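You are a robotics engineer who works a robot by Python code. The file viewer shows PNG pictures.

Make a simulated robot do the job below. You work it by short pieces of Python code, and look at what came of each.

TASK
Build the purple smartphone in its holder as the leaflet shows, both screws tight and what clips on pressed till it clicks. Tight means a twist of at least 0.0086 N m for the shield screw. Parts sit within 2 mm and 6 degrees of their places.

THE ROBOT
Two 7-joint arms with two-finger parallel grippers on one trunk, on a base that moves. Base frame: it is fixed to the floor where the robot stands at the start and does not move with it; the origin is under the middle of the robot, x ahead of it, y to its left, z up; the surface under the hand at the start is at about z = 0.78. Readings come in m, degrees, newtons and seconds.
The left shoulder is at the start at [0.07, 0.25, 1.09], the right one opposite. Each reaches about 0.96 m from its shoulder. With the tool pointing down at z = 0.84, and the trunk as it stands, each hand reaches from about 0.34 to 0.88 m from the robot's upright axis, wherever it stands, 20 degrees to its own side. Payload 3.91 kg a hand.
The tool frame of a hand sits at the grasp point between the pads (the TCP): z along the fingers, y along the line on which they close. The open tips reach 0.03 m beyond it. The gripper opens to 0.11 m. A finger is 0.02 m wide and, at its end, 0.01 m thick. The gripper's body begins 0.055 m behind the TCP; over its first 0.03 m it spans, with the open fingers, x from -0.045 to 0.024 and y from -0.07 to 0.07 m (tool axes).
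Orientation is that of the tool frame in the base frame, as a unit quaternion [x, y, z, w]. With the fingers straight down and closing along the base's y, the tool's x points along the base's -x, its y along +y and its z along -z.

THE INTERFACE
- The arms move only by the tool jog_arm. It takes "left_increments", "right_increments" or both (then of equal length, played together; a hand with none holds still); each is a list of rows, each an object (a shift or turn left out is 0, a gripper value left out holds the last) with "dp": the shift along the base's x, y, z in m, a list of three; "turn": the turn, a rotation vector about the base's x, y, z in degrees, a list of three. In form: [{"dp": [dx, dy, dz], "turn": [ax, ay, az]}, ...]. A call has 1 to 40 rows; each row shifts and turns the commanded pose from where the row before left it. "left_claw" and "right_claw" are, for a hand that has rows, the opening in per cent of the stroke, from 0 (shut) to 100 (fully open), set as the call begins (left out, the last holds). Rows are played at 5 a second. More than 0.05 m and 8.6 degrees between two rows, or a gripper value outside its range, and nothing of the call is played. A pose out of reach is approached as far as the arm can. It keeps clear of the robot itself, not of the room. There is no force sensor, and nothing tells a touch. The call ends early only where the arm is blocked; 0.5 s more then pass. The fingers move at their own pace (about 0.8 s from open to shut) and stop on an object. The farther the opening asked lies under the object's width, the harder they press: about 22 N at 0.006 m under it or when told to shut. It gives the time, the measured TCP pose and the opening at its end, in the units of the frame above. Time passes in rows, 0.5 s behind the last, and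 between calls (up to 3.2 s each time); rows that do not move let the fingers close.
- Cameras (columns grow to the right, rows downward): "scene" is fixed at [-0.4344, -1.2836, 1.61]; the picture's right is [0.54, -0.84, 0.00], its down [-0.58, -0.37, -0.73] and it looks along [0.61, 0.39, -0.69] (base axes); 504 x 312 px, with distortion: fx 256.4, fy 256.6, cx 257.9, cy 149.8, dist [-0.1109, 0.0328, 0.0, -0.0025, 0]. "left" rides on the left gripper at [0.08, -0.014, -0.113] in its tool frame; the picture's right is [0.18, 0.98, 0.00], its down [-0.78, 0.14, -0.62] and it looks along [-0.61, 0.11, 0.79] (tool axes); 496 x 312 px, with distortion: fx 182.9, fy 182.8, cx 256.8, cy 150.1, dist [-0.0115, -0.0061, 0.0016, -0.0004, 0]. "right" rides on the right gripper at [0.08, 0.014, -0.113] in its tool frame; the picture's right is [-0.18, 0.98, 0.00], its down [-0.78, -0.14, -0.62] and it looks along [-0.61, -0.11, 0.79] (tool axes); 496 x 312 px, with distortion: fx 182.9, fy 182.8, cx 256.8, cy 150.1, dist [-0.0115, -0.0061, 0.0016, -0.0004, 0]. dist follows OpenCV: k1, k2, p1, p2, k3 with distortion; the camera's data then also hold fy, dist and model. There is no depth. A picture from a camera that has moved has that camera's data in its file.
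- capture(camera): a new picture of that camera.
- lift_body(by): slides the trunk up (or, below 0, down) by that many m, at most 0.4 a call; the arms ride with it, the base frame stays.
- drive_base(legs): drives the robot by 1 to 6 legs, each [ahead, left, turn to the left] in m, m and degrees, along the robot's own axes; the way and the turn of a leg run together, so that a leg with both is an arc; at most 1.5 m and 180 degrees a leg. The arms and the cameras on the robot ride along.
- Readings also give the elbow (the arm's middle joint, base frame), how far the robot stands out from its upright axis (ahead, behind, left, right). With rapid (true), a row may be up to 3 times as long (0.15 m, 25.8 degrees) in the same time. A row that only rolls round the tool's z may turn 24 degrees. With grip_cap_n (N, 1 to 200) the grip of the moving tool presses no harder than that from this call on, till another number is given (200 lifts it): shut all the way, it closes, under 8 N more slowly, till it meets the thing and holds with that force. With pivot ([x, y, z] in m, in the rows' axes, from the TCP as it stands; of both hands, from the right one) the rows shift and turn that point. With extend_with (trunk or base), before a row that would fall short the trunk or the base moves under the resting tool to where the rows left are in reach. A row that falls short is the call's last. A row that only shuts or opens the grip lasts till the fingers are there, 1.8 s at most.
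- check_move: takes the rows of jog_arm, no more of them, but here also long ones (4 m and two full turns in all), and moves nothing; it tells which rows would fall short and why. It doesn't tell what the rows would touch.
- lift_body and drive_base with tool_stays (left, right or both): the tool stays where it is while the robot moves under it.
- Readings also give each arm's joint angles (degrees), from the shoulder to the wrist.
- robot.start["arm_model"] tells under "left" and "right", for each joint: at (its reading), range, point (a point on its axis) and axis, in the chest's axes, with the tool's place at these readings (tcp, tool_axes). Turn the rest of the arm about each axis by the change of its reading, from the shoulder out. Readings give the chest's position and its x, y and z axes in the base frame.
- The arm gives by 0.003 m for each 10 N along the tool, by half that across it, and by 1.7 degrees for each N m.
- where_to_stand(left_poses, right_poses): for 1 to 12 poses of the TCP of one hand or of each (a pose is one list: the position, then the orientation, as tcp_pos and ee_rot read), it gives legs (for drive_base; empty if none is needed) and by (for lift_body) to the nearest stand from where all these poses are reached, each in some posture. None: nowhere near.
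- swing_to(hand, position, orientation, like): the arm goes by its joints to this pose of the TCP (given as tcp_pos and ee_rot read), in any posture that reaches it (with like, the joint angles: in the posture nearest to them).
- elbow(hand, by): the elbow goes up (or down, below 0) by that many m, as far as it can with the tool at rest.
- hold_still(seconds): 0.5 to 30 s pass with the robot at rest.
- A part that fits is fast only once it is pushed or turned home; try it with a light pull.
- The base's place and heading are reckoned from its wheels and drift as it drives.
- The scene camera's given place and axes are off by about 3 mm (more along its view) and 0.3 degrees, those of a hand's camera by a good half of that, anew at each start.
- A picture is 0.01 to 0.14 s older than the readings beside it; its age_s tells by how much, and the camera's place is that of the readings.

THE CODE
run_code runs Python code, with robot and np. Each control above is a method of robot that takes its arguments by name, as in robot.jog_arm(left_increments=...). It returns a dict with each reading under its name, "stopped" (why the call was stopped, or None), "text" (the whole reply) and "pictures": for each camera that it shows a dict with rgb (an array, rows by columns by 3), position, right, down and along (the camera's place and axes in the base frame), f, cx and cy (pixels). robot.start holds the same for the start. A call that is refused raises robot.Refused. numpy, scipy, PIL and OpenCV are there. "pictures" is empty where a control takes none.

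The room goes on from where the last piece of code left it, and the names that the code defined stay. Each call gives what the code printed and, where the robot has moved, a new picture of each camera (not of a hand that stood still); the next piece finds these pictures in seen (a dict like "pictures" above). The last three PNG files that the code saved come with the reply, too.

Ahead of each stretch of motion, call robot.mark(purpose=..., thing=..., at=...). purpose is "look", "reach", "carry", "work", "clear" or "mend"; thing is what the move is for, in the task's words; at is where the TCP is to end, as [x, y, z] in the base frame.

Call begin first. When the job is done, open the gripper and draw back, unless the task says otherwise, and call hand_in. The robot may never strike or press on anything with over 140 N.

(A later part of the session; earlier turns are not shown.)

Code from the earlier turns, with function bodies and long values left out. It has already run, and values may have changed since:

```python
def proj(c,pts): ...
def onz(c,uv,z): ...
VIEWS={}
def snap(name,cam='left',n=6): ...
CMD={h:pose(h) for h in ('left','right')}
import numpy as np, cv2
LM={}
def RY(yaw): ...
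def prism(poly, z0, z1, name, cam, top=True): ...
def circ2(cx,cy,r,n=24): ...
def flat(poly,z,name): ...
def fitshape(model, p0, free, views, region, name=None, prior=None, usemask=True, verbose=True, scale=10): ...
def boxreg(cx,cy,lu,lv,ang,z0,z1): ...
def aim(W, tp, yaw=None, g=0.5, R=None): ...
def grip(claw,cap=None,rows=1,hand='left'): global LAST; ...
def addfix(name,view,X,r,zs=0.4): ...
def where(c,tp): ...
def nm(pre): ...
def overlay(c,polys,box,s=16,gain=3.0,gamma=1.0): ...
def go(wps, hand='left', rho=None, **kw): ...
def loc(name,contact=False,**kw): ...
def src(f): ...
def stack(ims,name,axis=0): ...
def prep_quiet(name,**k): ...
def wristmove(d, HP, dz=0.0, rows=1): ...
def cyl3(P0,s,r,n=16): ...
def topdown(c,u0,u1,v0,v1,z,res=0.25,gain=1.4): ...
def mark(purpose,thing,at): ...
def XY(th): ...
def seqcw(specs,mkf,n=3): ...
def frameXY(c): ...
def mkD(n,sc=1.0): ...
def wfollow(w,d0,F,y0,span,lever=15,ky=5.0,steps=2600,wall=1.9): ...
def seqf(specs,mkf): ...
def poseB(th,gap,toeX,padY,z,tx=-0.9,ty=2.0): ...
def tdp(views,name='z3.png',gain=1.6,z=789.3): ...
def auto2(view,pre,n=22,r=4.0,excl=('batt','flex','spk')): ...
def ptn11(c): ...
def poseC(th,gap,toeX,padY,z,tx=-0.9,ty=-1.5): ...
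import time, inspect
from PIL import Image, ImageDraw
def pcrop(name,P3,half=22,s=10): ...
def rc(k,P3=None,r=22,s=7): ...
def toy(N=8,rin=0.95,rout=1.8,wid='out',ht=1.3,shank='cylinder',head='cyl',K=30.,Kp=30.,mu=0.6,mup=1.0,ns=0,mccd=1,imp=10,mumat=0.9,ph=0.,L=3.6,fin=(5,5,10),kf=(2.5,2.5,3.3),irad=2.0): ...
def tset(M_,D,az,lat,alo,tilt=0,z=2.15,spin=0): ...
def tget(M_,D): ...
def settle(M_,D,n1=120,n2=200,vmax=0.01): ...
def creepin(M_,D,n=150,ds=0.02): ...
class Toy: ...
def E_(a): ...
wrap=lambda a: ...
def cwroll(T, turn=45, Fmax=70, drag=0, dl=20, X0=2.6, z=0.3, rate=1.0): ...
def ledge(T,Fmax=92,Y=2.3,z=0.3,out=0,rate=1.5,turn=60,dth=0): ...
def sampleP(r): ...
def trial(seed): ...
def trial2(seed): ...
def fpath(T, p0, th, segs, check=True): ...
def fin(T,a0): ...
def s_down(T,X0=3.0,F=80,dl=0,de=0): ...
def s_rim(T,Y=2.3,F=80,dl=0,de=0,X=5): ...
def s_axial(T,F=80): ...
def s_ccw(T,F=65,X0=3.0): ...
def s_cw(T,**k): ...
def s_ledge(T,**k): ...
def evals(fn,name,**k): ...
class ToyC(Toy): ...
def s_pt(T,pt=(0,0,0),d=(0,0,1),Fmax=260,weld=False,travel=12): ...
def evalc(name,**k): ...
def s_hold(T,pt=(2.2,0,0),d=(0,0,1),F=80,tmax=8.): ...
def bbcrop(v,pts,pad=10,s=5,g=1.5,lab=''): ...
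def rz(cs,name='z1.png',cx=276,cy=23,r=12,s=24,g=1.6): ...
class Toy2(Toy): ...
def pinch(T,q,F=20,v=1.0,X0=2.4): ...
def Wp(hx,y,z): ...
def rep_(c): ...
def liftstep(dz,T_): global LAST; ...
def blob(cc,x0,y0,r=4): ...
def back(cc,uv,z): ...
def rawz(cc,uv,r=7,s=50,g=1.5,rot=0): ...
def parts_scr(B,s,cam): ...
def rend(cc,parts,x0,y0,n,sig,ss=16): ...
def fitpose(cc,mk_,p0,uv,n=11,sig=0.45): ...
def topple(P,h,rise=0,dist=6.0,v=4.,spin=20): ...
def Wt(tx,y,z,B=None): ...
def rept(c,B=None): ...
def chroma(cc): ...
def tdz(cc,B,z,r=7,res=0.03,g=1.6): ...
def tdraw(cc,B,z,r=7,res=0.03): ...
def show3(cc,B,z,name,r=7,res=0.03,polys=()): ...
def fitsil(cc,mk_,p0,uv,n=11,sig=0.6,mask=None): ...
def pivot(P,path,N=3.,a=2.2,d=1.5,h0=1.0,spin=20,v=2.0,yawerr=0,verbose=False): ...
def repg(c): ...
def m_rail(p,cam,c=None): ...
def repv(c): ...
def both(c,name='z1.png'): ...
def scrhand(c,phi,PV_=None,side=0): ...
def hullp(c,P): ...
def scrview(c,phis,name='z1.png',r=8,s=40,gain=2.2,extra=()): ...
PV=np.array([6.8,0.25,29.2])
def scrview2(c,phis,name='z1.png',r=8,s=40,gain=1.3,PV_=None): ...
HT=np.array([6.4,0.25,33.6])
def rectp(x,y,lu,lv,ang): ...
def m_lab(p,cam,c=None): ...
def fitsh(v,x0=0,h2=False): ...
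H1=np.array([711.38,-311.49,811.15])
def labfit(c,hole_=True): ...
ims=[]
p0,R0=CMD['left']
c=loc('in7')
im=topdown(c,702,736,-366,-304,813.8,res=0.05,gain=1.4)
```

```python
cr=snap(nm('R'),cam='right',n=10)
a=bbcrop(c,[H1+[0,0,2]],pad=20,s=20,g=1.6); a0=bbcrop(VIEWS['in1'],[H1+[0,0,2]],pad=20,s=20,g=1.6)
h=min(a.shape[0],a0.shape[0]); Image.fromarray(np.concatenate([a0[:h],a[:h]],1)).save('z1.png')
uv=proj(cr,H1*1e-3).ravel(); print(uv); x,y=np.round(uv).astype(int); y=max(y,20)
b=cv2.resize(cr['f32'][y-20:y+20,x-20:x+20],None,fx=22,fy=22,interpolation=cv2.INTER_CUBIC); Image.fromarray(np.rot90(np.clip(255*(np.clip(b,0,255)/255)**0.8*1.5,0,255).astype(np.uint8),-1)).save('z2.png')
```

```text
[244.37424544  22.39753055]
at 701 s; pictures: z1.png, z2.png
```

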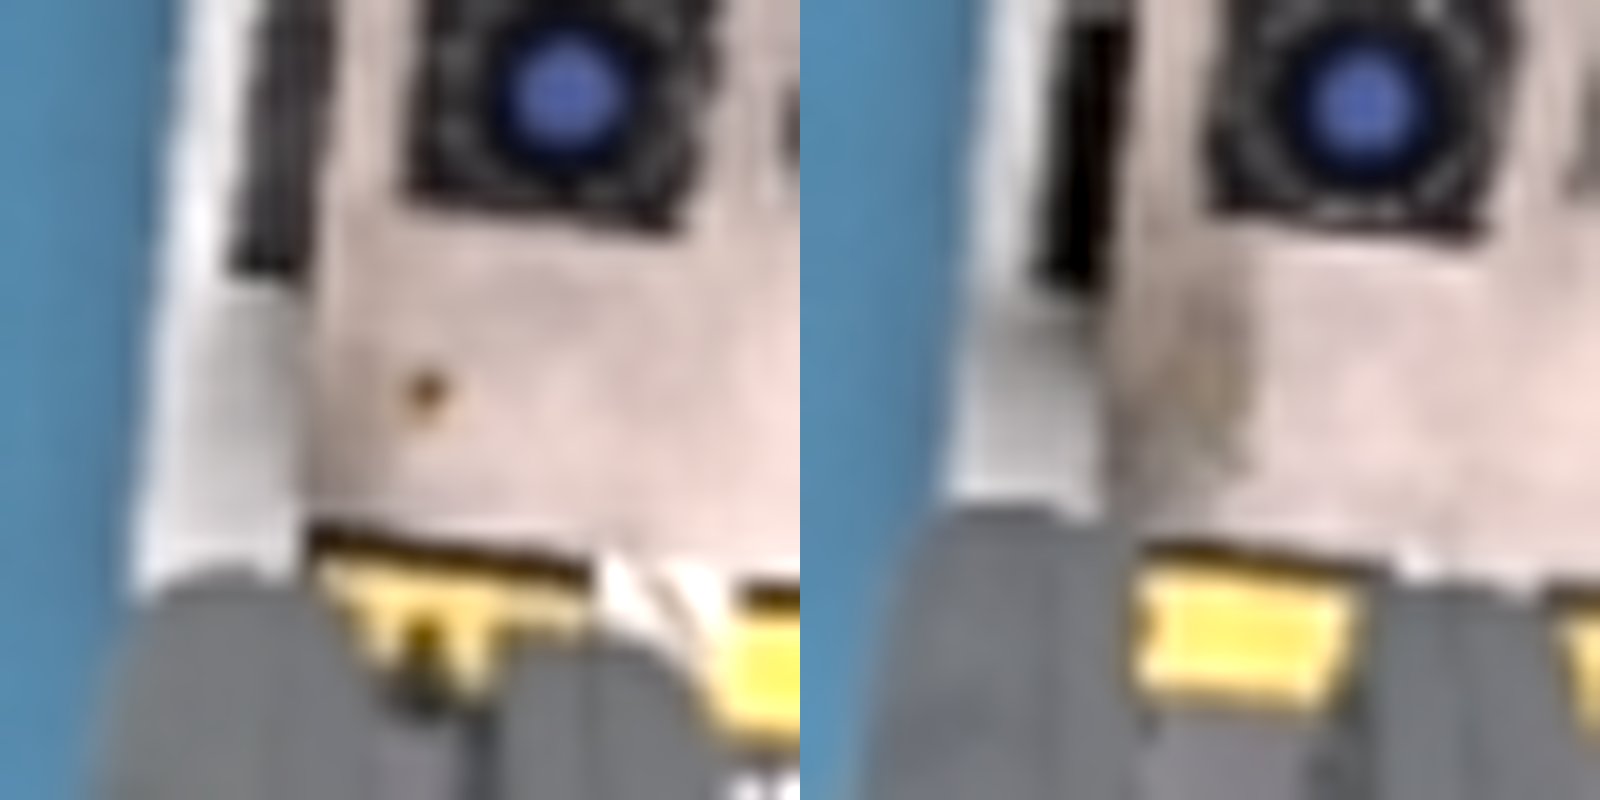

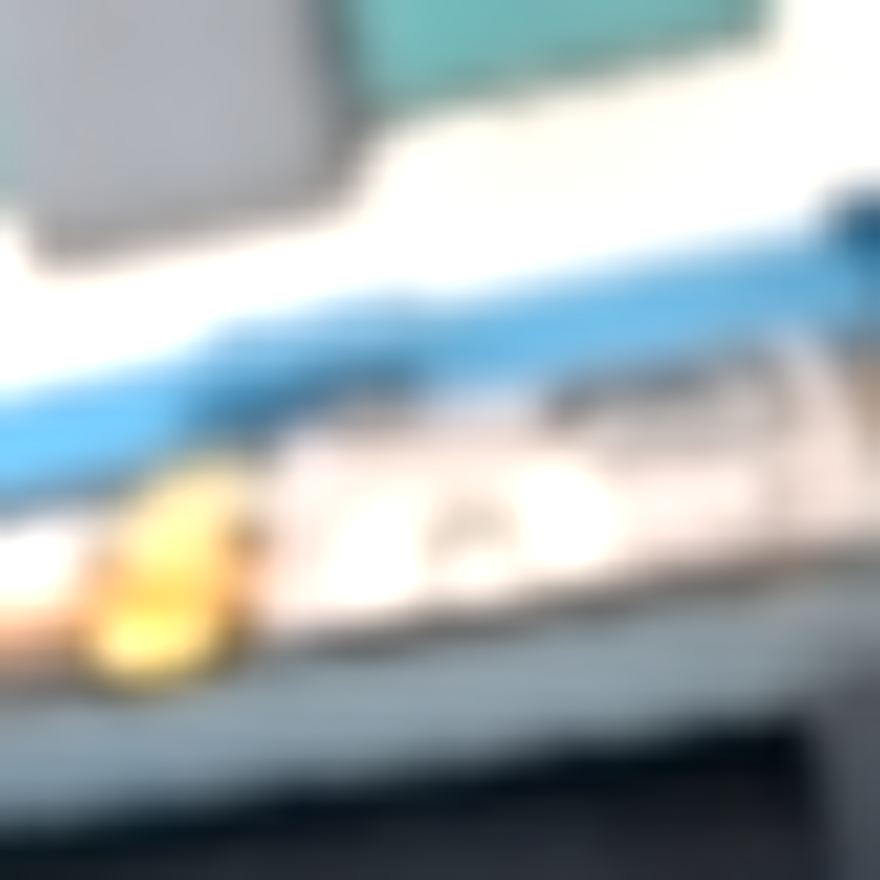

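```python
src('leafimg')
ims=[]
for k in ['f1','sc5','m2','ph1','sc_sd']:
    v=VIEWS[k]
    try:
        ims.append(bbcrop(v,[[862,-520,787],[862,-520,920],[850,-508,787],[874,-532,787]],pad=12,s=5,g=1.4,lab=k))
    except Exception as e: print(k,e)
H_=max(i.shape[0] for i in ims); print([i.shape for i in ims])
im=np.concatenate([np.pad(i,((0,H_-i.shape[0]),(0,0),(0,0))) for i in ims],1); 
if im.shape[1]>1990: im=cv2.resize(im,None,fx=1990/im.shape[1],fy=1990/im.shape[1],interpolation=cv2.INTER_AREA)
Image.fromarray(im).save('z1.png')
Image.fromarray(cv2.resize(VIEWS['leaf3']['rgb'],None,fx=3.5,fy=3.5,interpolation=cv2.INTER_CUBIC)).save('z2.png')
```

```text
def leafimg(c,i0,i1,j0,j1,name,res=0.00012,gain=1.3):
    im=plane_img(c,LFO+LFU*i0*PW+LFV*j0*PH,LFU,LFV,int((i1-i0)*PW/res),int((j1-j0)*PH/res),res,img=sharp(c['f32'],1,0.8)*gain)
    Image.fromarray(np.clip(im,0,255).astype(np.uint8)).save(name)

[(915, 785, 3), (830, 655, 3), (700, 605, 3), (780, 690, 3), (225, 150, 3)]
at 701 s; pictures: z1.png, z2.png
```

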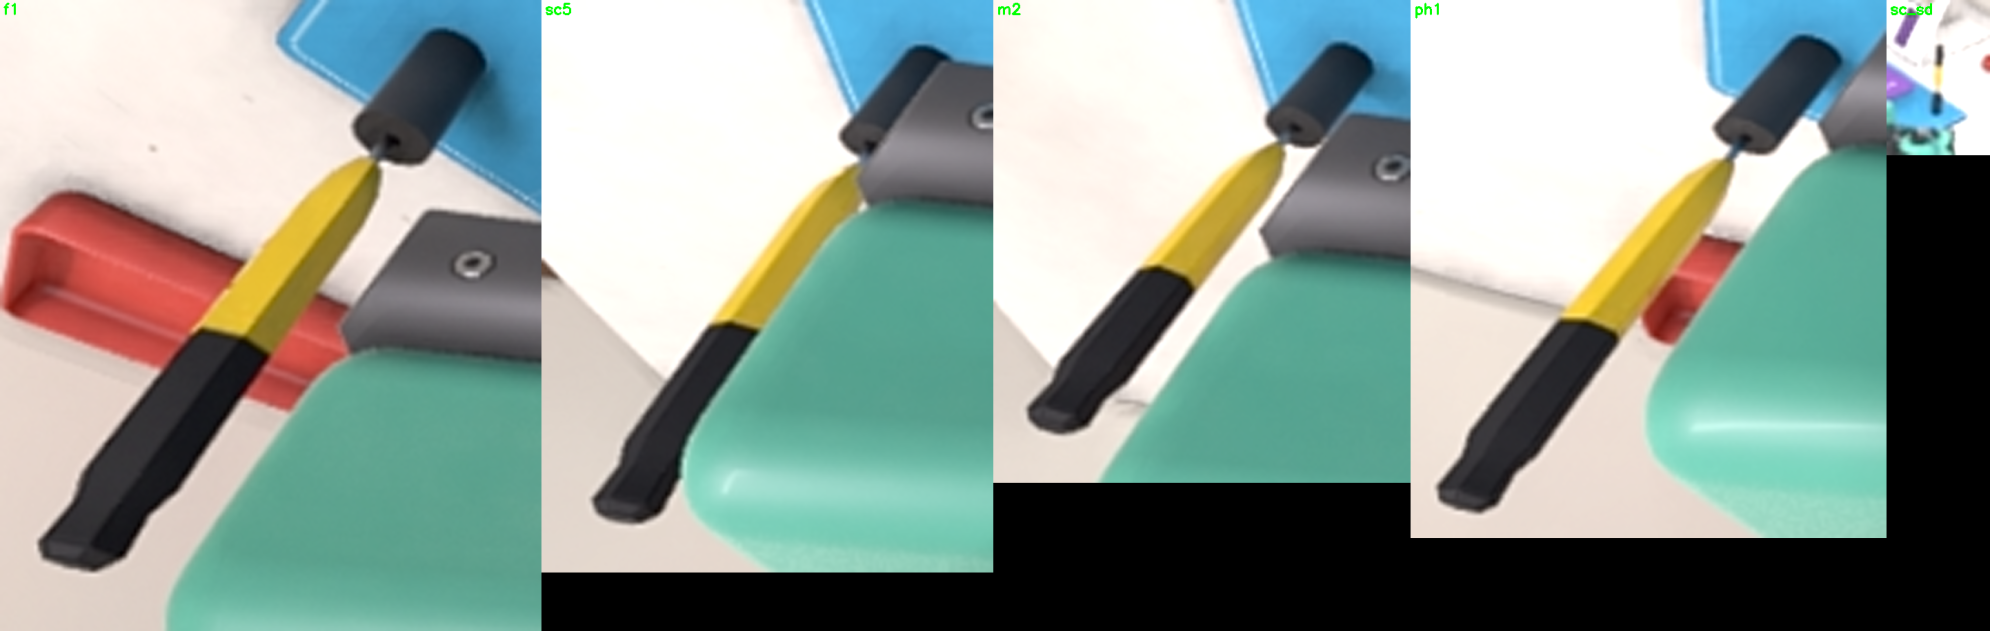

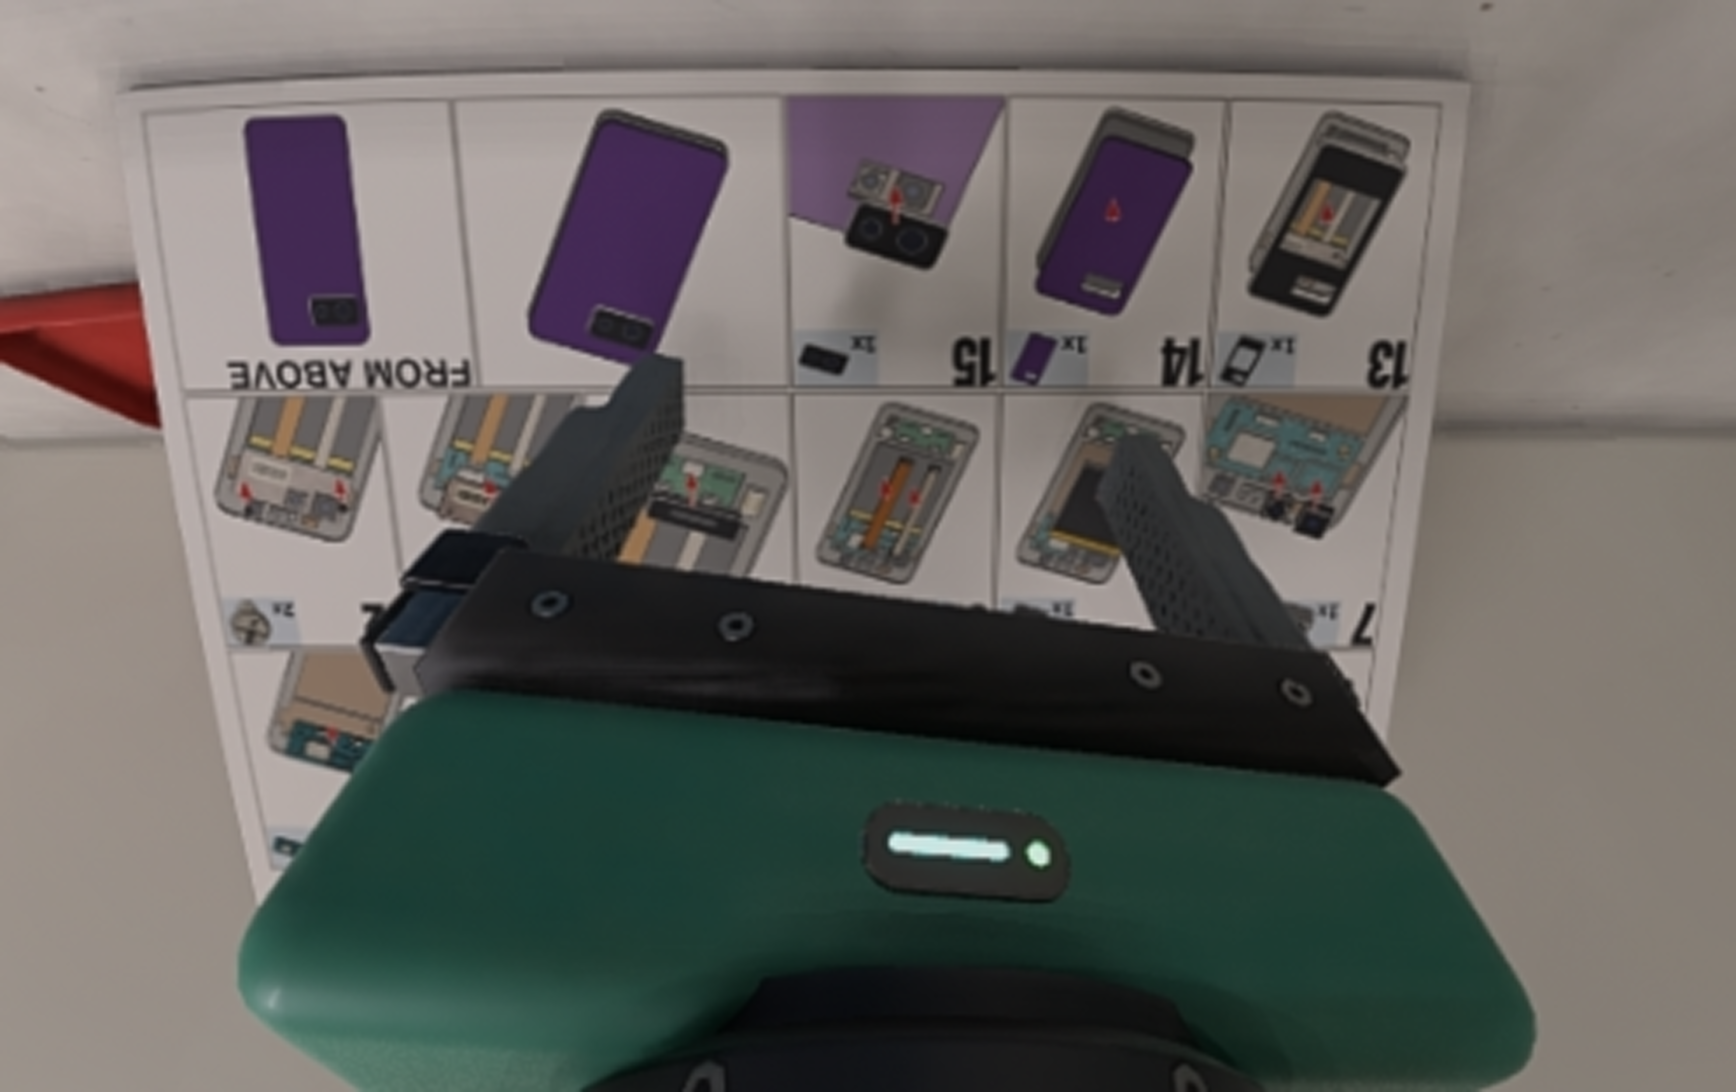

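```python
cands=[]
for k,v in VIEWS.items():
    if not isinstance(v,dict) or 'p' not in v: continue
    a=proj(v,np.array([862,-520,905])*1e-3).ravel(); b=proj(v,np.array([862,-520,820])*1e-3).ravel()
    dd=(np.array([862,-520,905])*1e-3-v['position'])@v['along']
    if dd>0 and 5<a[0]<490 and 5<a[1]<305 and 5<b[0]<490 and 5<b[1]<305: cands.append((k,np.round(v['position']*1e3).tolist(),np.round(a).tolist()))
print(cands[-14:]); print(cands[:60:4])
cs2=snap('scn2',cam='scene',n=8)
ks=[k for k,_,_ in cands[-3:]]
ims=[bbcrop(VIEWS[k],[[862,-520,787],[862,-520,920],[850,-508,787],[874,-532,787]],pad=12,s=4,g=1.4,lab=k) for k in ks]+[bbcrop(cs2,[[862,-520,787],[862,-520,920]],pad=14,s=10,g=1.2)]
H_=max(i.shape[0] for i in ims); im=np.concatenate([np.pad(i,((0,H_-i.shape[0]),(0,0),(0,0))) for i in ims],1); Image.fromarray(im[:,:1995]).save('z1.png')
```

```text
[('s_133', [648.0, -440.0, 933.0], [12.0, 301.0]), ('s_134', [647.0, -440.0, 933.0], [13.0, 301.0]), ('ph2', [647.0, -441.0, 933.0], [13.0, 301.0]), ('ph3', [649.0, -440.0, 934.0], [12.0, 304.0]), ('ph5', [648.0, -440.0, 933.0], [7.0, 299.0]), ('s_135', [648.0, -442.0, 933.0], [9.0, 300.0]), ('s_136', [648.0, -441.0, 933.0], [9.0, 299.0]), ('ph6', [649.0, -440.0, 934.0], [7.0, 299.0]), ('ph7', [616.0, -451.0, 911.0], [57.0, 266.0]), ('ph7b', [616.0, -451.0, 911.0], [57.0, 266.0]), ('ph8', [602.0, -456.0, 896.0], [78.0, 249.0]), ('ph9', [654.0, -438.0, 939.0], [13.0, 291.0]), ('an1', [626.0, -454.0, 947.0], [6.0, 280.0]), ('an14', [623.0, -443.0, 941.0], [6.0, 283.0])]
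[('L0', [601.0, -549.0, 1243.0], [248.0, 150.0]), ('e8', [654.0, -351.0, 958.0], [30.0, 276.0]), ('s_4', [654.0, -349.0, 956.0], [29.0, 278.0]), ('e9', [667.0, -353.0, 987.0], [54.0, 237.0]), ('rc3', [646.0, -332.0, 968.0], [19.0, 262.0]), ('s_51', [644.0, -331.0, 958.0], [11.0, 274.0]), ('press_54', [646.0, -332.0, 959.0], [10.0, 273.0]), ('s_68', [582.0, -337.0, 956.0], [53.0, 298.0]), ('fw5', [580.0, -337.0, 961.0], [56.0, 296.0]), ('fw8', [580.0, -337.0, 958.0], [54.0, 298.0]), ('ho4', [546.0, -260.0, 1090.0], [262.0, 206.0]), ('ho8', [546.0, -260.0, 1089.0], [262.0, 206.0]), ('s_74', [581.0, -360.0, 956.0], [72.0, 301.0]), ('fo5', [574.0, -361.0, 956.0], [77.0, 302.0]), ('fo9', [574.0, -360.0, 955.0], [75.0, 302.0])]
at 701 s; pictures: z1.png
```

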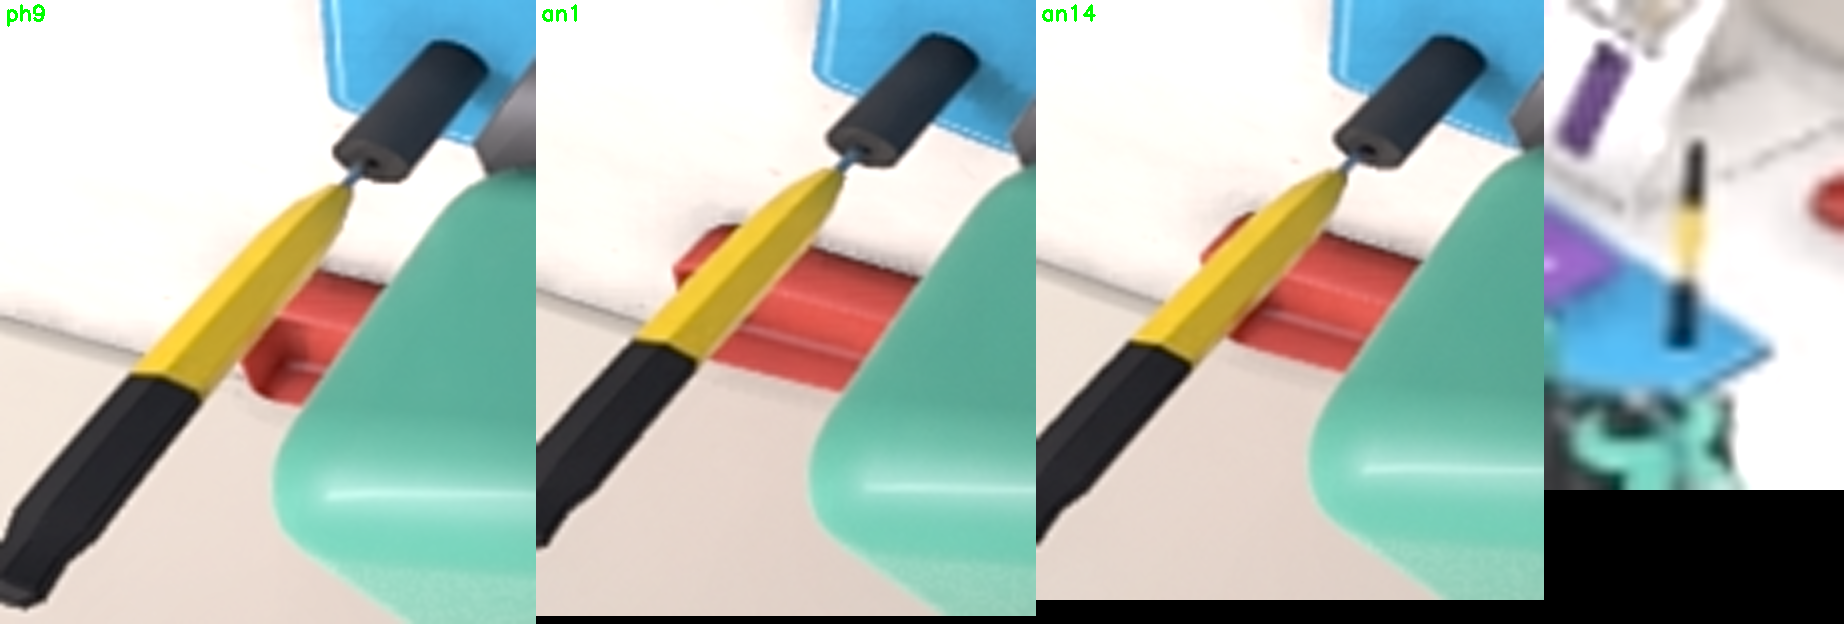

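```python
def hexring(C,s,af,ang):
    a=np.radians(ang+np.arange(6)*60); r=af/np.sqrt(3); return C+np.c_[r*np.cos(a),r*np.sin(a),-r*(np.cos(a)*s[0]+np.sin(a)*s[1])]
def m_drv(p,cam,c=None):
    o=prism(circ2(p['sx'],p['sy'],p['sr']),786.8,p['sz'],'st',cam)+flat(circ2(p['sx'],p['sy'],p['hr']),p['sz'],'h')
    s=np.array([p['lx']/100,p['ly']/100,1]); A=lambda z:np.array([p['x'],p['y'],821])+s*(z-821)
    o+=[(hullp(c,np.r_[cyl3(A(821),s,p['r']),cyl3(A(p['z1']),s,p['r'])]),'sh',None)]
    prof=[(p['z1'],p['a1']),(p['z2'],p['af']*0.93),(p['z2']+8,p['af']),(p['z3'],p['af']),(p['z4'],p['af'])]
    for i in range(4):
        r0=hexring(A(prof[i][0]),s,prof[i][1],p['ang']); r1=hexring(A(prof[i+1][0]),s,prof[i+1][1],p['ang'])
        for j in range(6):
            Q=np.array([r0[j],r0[(j+1)%6],r1[(j+1)%6],r1[j]]); n=np.cross(Q[1]-Q[0],Q[3]-Q[0])
            if n@(cam-Q[0])>0: o.append((Q,('y%d'%j if i<3 else 'k%d'%j),None))
    o+=[(hullp(c,np.r_[hexring(A(p['z4']),s,p['af'],p['ang']),hexring(A(p['z5']),s,p['af']*0.78,p['ang'])]),'k7',None)]
    return o
PD=dict(sx=862,sy=-520,sr=8.3,sz=821,hr=2.2,x=862,y=-519.5,lx=0,ly=1.5,r=1.0,z1=830,a1=4,z2=843,z3=878,z4=900,z5=916,af=12.4,ang=183)
vs=[VIEWS[k] for k in ['f1','m2','ph1','an14','e9']]
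t0=time.time()
try:
    q=fitshape(m_drv,PD,['sx','sy','sr','sz','x','y','lx','ly','z1','z3','af','ang','z5'],vs,boxreg(862,-520,26,26,0,787,918),'z1.png',scale=2); print(time.time()-t0); print({k:round(float(v),2) for k,v in q.items()})
except Exception as e: print('ERR',e)
```

```text
sx=860.12(0.13) sy=-517.36(0.05) sr=8.95(0.06) sz=822.64(0.16) x=864.98(0.23) y=-519.93(0.09) lx=-3.20(0.26) ly=1.37(0.12) z1=827.04(0.23) z3=878.88(0.07) af=11.86(0.05) ang=197.60(0.43) z5=915.37(0.04) rms 13.6
218.6238923072815
{'sx': 860.12, 'sy': -517.36, 'sr': 8.95, 'sz': 822.64, 'hr': 2.2, 'x': 864.98, 'y': -519.93, 'lx': -3.2, 'ly': 1.37, 'r': 1.0, 'z1': 827.04, 'a1': 4.0, 'z2': 843.0, 'z3': 878.88, 'z4': 900.0, 'z5': 915.37, 'af': 11.86, 'ang': 197.6}
at 701 s; pictures: z1.png
```

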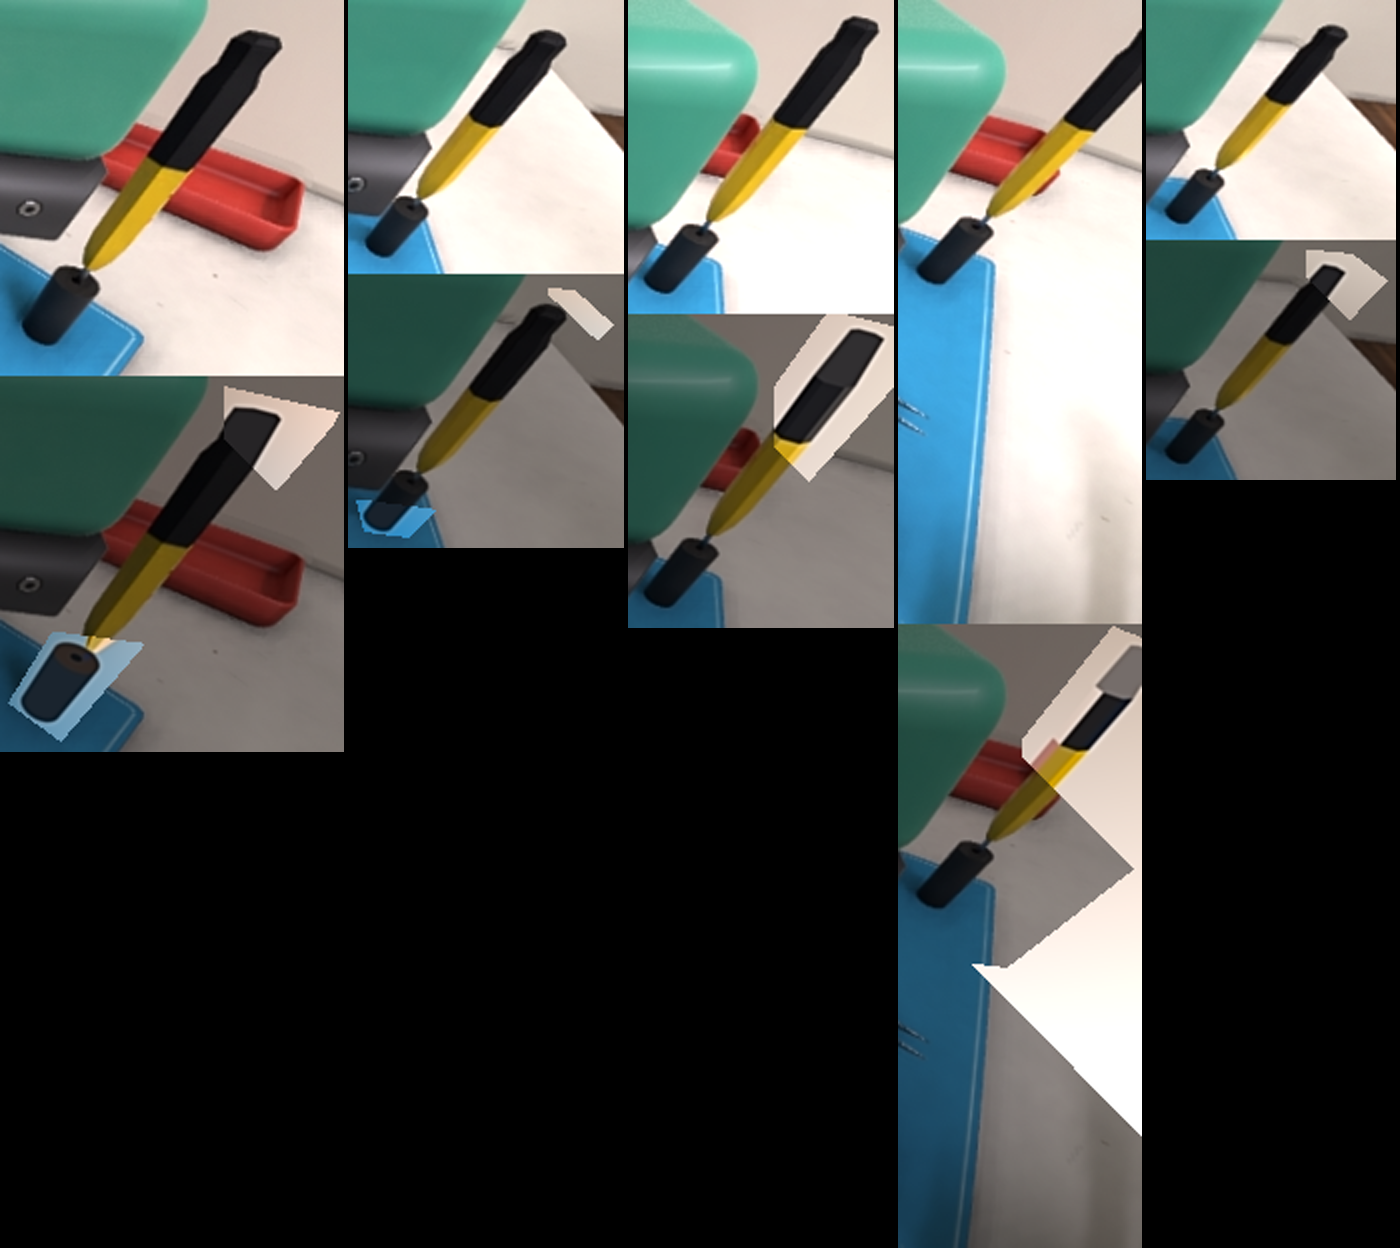

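```python
DRV=np.array([862.,-520.,821.]); TH=-57.; X_,Y_=XY(TH); Rd=RY(TH+180)
mark('reach','screwdriver',np.array([862,-520,880])*1e-3)
p0,R0=CMD['left']; ps=np.r_[DRV[:2]-62*X_[:2],950]*1e-3
wps=[(p0+[0.008,-0.01,0.025],RY(170),0.025),(np.array([0.775,-0.40,0.935]),RY(143),0.045),(ps,Rd,0.04)]
go(wps,claw=30/1.104,rho=0.4)
c=loc('dr1',search=0.004)
Image.fromarray(bbcrop(c,[DRV+[0,0,95],DRV-[0,0,34]],pad=28,s=12,g=1.6)).save('z1.png')
```

```text
t=703.6 p [ 0.8291 -0.4683  0.9504] err mm [ 0.9 -0.3  0.4] deg [-0.03  0.25 -0.1 ] gap 0.0302 q [91.2, 11.2, -83.0, 72.9, -91.0, 97.3, 5.5]
pose [ 828.53 -467.43  949.91] sd [0.3  0.34 0.37] n 37 rms px 0.30 d_read [-0.82  0.88 -0.83 -0.06 -0.04  0.16] bad [('Bphone4', [-0.7, 0.1]), ('Cshped2', [0.1, -0.8])]
  act-cmd [ 0.3   0.57 -0.09] deg [-0.02  0.32  0.03] yaw 123.03 tool z [-0.0056 -0.0003 -1.    ] TIP [ 828.36 -467.44  919.92]
  off-mean [-0.3   0.54 -0.22]
at 704 s; pictures: scene, left, z1.png
```

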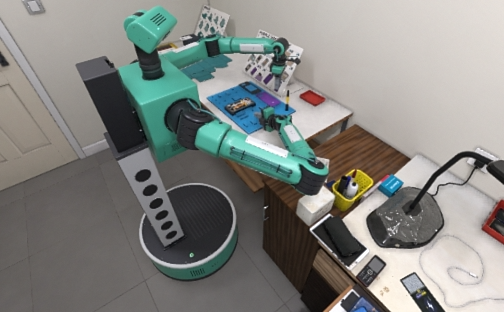

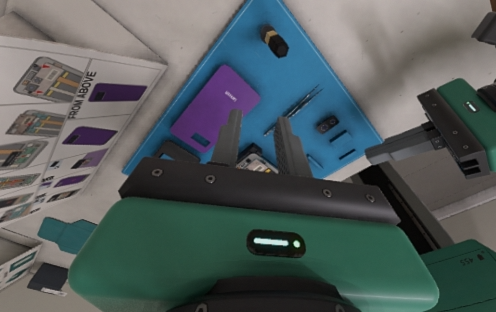

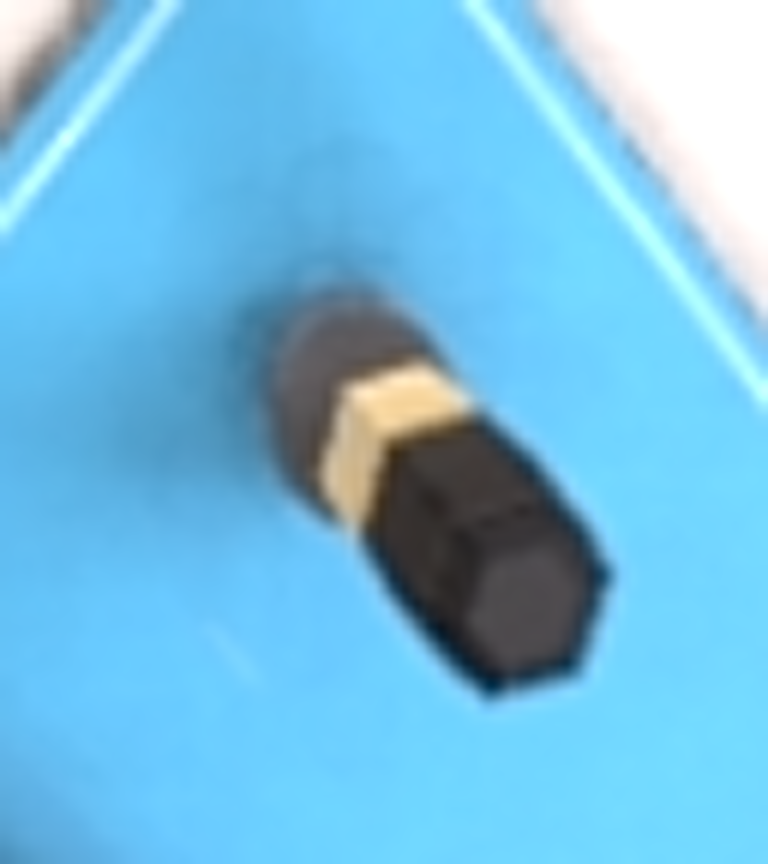

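```python
def tdo(c,C,z,r=12,res=0.04,gain=2.4,polys=()):
    f=tdraw(c,C,z,r,res); im=(255*np.clip(f*gain/255,0,1)**0.75).astype(np.uint8).copy()
    for P in polys:
        q=np.c_[(C[1]+r-P[:,1])/res,(C[0]+r-P[:,0])/res]; cv2.polylines(im,[np.round(q*16).astype(np.int32)],True,(255,0,0),1,cv2.LINE_AA,4)
    for k in range(-10,11,5): cv2.line(im,(int((r+k)/res),0),(int((r+k)/res),12),(255,255,0),1); cv2.line(im,(0,int((r+k)/res)),(12,int((r+k)/res)),(255,255,0),1)
    return im
hx=lambda x,y,af,ang:hexring(np.array([x,y,0]),[0,0],af,ang)[:,:2]
ims=[tdo(c,DRV,915.5,polys=[hx(861.0,-518.5,9.6,183)]),tdo(c,DRV,878.5,polys=[hx(861.4,-519,12.2,183)]),tdo(c,DRV,821,polys=[circ2(862,-520,8.4)])]
Image.fromarray(np.concatenate(ims,1)).save('z1.png')
```

```text
at 704 s; pictures: z1.png
```

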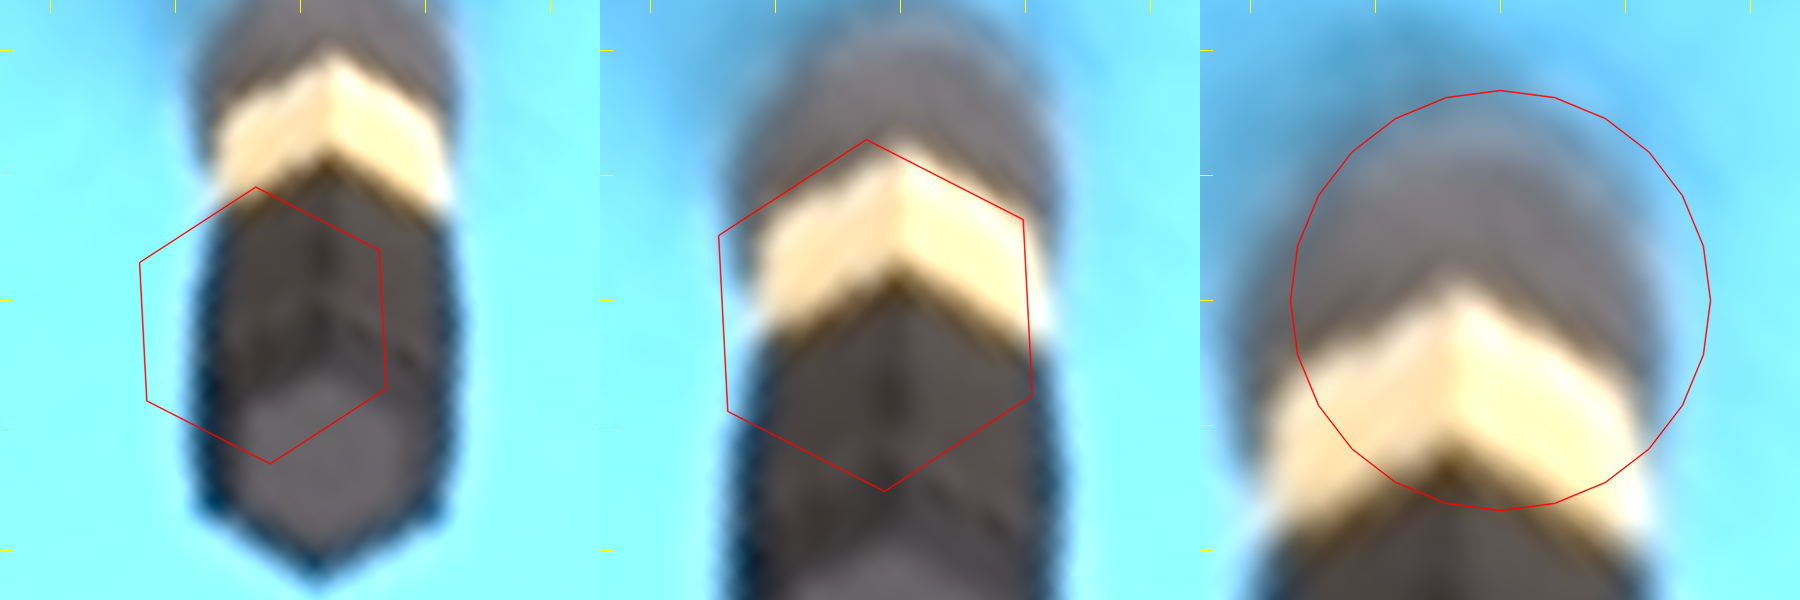

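```python
STD=np.array([859.4,-517.9,821.]); TH=-61.5; X_,Y_=XY(TH); Rd=RY(TH+180); AX=np.array([-0.7,0.25,31.2])
p1,_=aim(np.r_[STD[:2]-6*X_[:2],880],AX,R=Rd); p2,_=aim(np.r_[STD[:2],852],AX,R=Rd)
go([(p1,Rd,0.025),(p2,Rd,0.010)],claw=24/1.104,rho=0.4); c=loc('dr2',search=0.004)
print('axis err',(where(c,AX)-STD).round(2))
ims=[tdo(c,STD,821,r=14,polys=[circ2(STD[0],STD[1],8.6),circ2(STD[0],STD[1],2.2)]),tdo(c,STD,786.8,r=14,polys=[circ2(STD[0],STD[1],8.6)])]
Image.fromarray(np.concatenate(ims,1)).save('z1.png')
Image.fromarray(bbcrop(c,[STD+[0,0,50],STD-[0,0,34]],pad=28,s=8,g=1.6)).save('z2.png')
```

```text
t=705.1 p [ 0.8582 -0.5191  0.8846] err mm [-1.8 -0.7  1.4] deg [ 0.13 -0.3  -0.07] gap 0.0241 q [87.1, 2.3, -86.2, 60.0, -94.8, 91.6, -3.1]
pose [ 858.   -518.75  884.84] sd [0.8  0.58 0.77] n 1 rms px 0.06 d_read [-0.03 -0.4  -0.11 -0.01 -0.    0.01] bad []
  act-cmd [-1.96 -0.35  1.64] deg [ 0.12 -0.28 -0.09] yaw 118.41 tool z [ 0.0049  0.0021 -1.    ] TIP [ 858.15 -518.68  854.84]
  off-mean [-2.08 -0.13  1.55]
axis err [-1.8  -0.28 32.63]
at 705 s; pictures: scene, left, z1.png, z2.png
```

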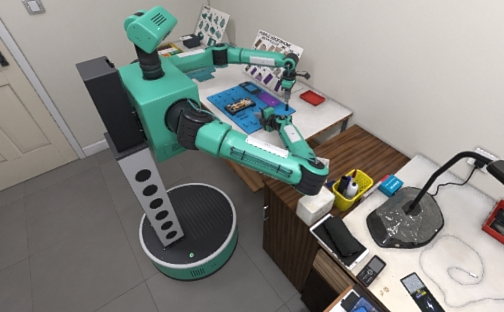

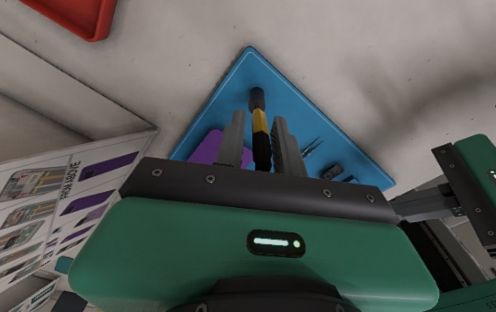

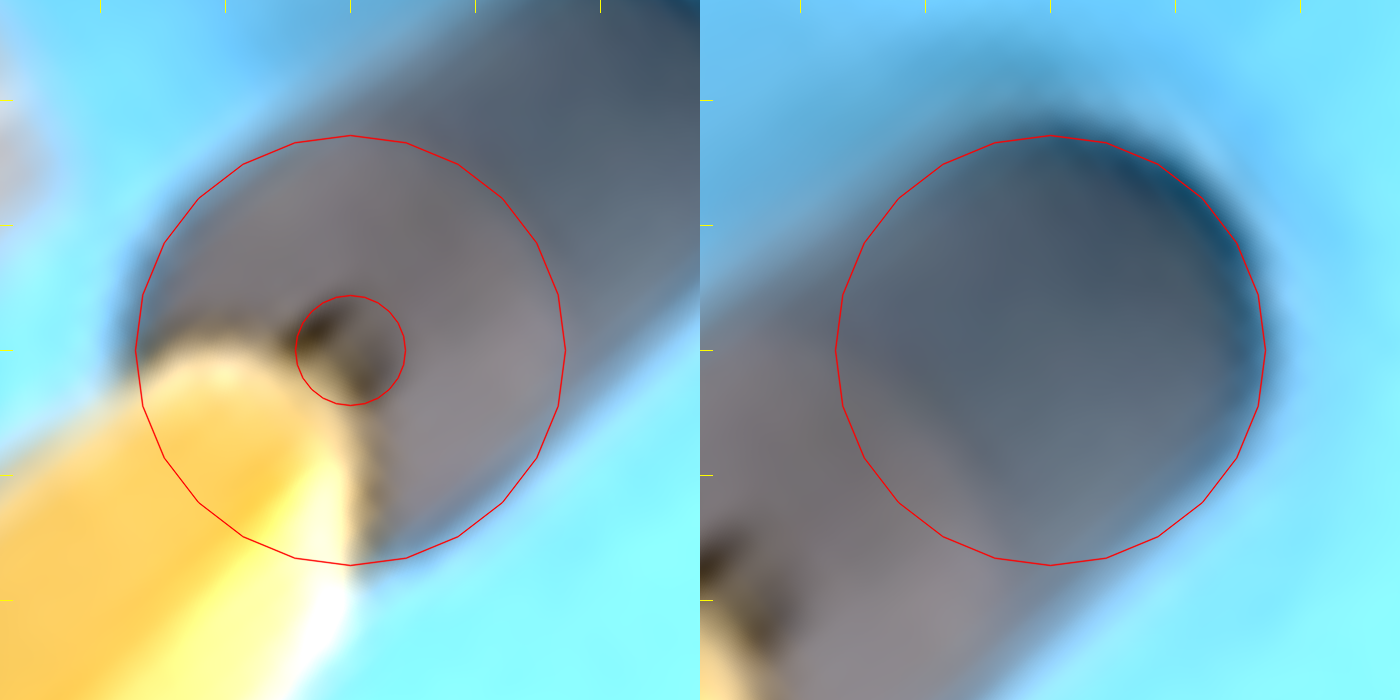

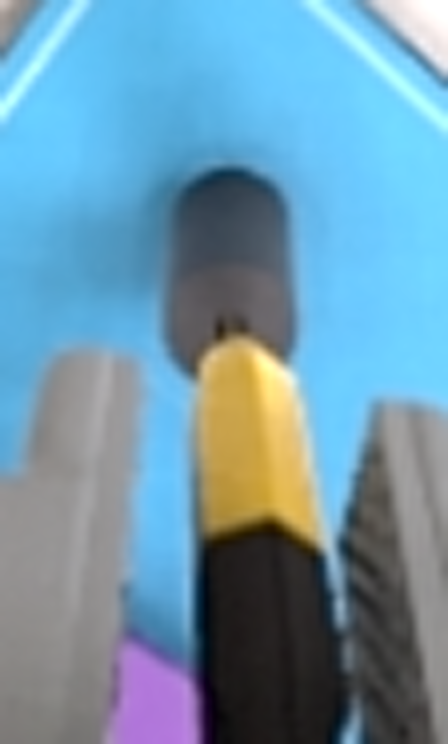

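```python
c=VIEWS['dr2']; STD=np.array([859.7,-517.9,821.])
def px2T(c,uv,z): return onz(c,np.array(uv,float),z*1e-3)*1e3
for nme,X,r in (('Fcorner',px2T(c,(249,51),786.8),7),('Fstb',STD+7*X_-[0,0,34.2],7),('Fstt',STD+3.5*X_,6),('Fcov',px2T(c,(214,130),799.8),5),('Ftw',px2T(c,(317,142),790),6),('Fcor2',px2T(c,(390,186),786.8),9)):
    try:
        addfix(nme,'dr2',X,r,zs=1.0); LM[nme]['sig']=0.1; c['obs'].pop(nme,None); print(nme,X.round(1))
    except Exception as e: print(nme,e)
p2,_=aim(np.r_[STD[:2],844],AX,R=Rd)
go([(p2,Rd,0.004)],quiet=True); c=loc('dr3',search=0.004); print('axis err',(where(c,AX)-STD).round(2),np.degrees(c['R'][:2,2]).round(2))
ims=[tdo(c,STD,821,r=14,polys=[circ2(STD[0],STD[1],8.9),circ2(STD[0],STD[1],2.2)]),tdo(c,STD,786.8,r=14,polys=[circ2(STD[0],STD[1],8.9)])]
Image.fromarray(np.concatenate(ims,1)).save('z1.png')
```

```text
Fcorner [ 894.5 -549.1  786.8]
Fstb [ 863.  -524.1  786.8]
Fstt [ 861.4 -521.   821. ]
Fcov [ 875.4 -450.8  799.8]
Ftw [ 750.6 -518.2  790. ]
Fcor2 [ 573.5 -536.5  786.8]
pose [ 860.99 -518.99  874.44] sd [0.26 0.28 0.74] n 4 rms px 0.32 d_read [-0.09 -0.36 -0.19 -0.   -0.    0.07] bad []
  act-cmd [ 0.82 -0.56 -0.76] deg [-0.17  0.14 -0.17] yaw 118.33 tool z [-0.0025 -0.0029 -1.    ] TIP [ 860.92 -519.07  844.44]
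  off-mean [-1.26 -0.64  0.68]
axis err [ 0.66 -0.68 22.24] [-0.14 -0.17]
at 706 s; pictures: scene, left, z1.png
```

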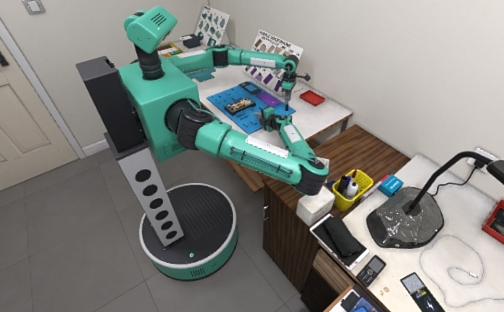

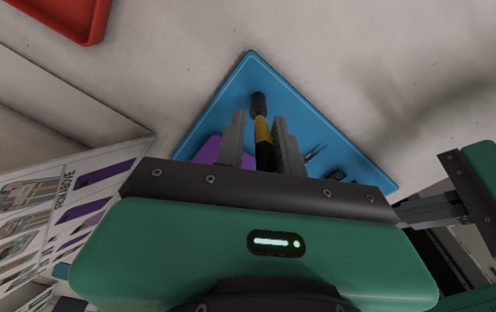

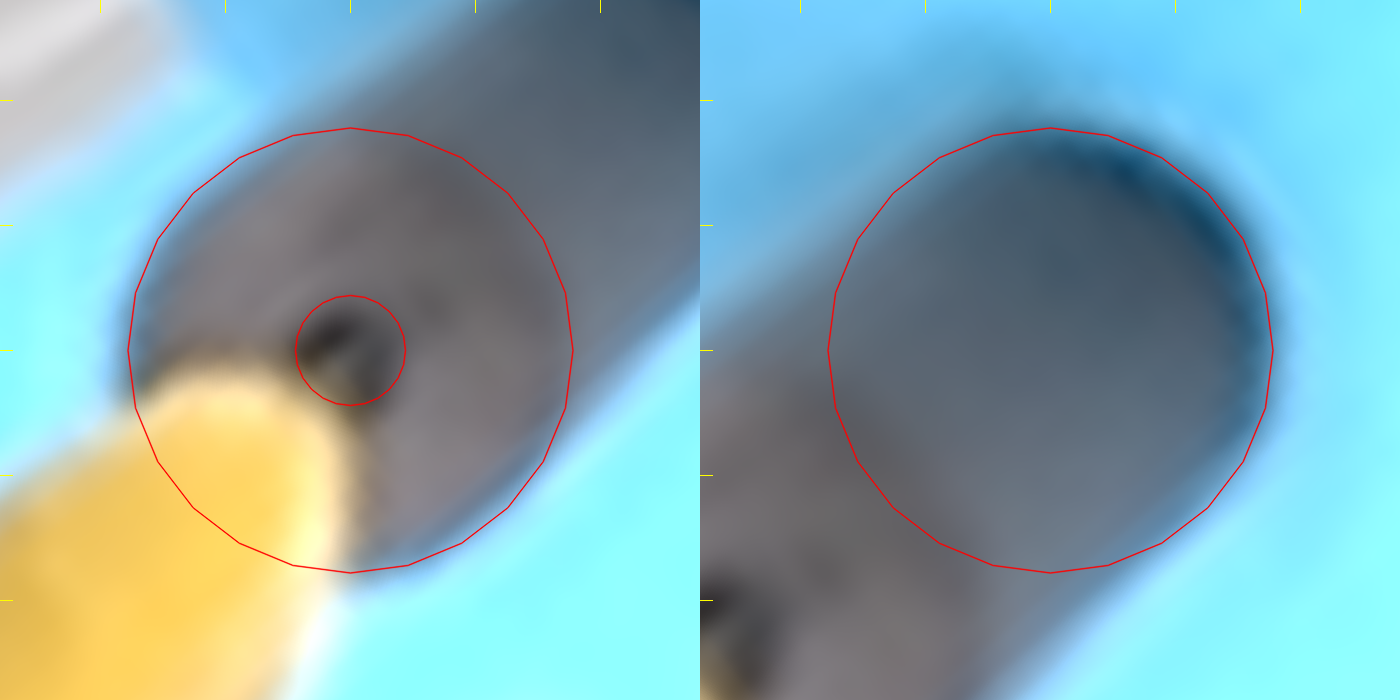

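```python
STD=np.array([859.55,-517.9,821.5]); AXT=np.array([-0.7,0.25,84.])
p0,R0=CMD['left']; e=where(c,AXT)-STD; print(e)
go([(p0-np.r_[e[:2]*0.9,0]*1e-3,None,0.002)],quiet=True); c=loc('dr4',search=0.003); e=where(c,AXT)-STD; print('tip-axis err X %.2f Y %.2f'%(e@X_,e@Y_))
```

```text
[  0.67967145  -0.83315803 -31.06140899]
pose [ 861.06 -518.03  875.14] sd [0.25 0.24 0.53] n 5 rms px 0.15 d_read [ 0.31 -0.64 -0.14 -0.01 -0.01  0.04] bad []
  act-cmd [0.68 0.2  0.7 ] deg [ 0.04 -0.04 -0.02] yaw 118.31 tool z [-0.0018 -0.0022 -1.    ] TIP [ 861.   -518.1   845.14]
  off-mean [-0.52 -0.44  1.24]
tip-axis err X 0.22 Y 0.79
at 707 s; pictures: scene
```

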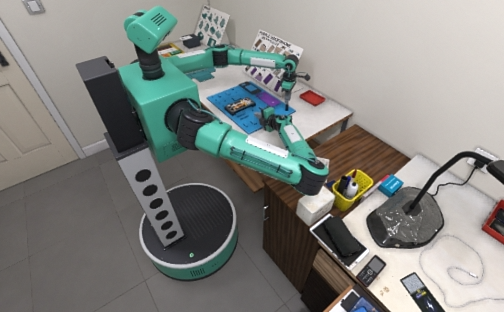

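```python
grip(0,200,rows=4); c=loc('dr5',search=0.003,contact=True); e=where(c,AXT)-STD; print('tip-axis err X %.2f Y %.2f'%(e@X_,e@Y_))
DRPOSE=(c['p'].copy(),c['R'].copy())
def axview(c,name='z1.png',z0=-10,z1=95,s=14,gain=1.8,ax=(-0.7,0.25),extra=()):
    P=np.array([where(c,[ax[0],ax[1],z]) for z in (z0,z1)]); uv=proj(c,P*1e-3); box=(int(uv[:,0].min()-22),int(uv[:,1].min()-8),int(uv[:,0].max()+22),int(uv[:,1].max()+4))
    stack([overlay(c,[],box,s=s,gain=gain,gamma=0.8),overlay(c,[(P,(255,0,0))]+list(extra),box,s=s,gain=gain,gamma=0.8)],name,axis=1)
axview(c)
```

```text
t=707.7 gap 0.0132 None
pose [ 860.81 -518.06  875.54] sd [0.23 0.26 0.54] n 5 rms px 0.29 d_read [ 0.29 -0.65  0.25 -0.01  0.01  0.02] bad [('Ddeco4', [0.0, 0.8])]
  act-cmd [-0.25 -0.03  0.39] deg [ 0.03  0.11 -0.02] yaw 118.29 tool z [-0.0038 -0.0017 -1.    ] TIP [ 860.7  -518.11  845.54]
  off-mean [-0.64 -0.44  1.6 ]
tip-axis err X 0.01 Y 0.44
at 708 s; pictures: scene, left, z1.png
```

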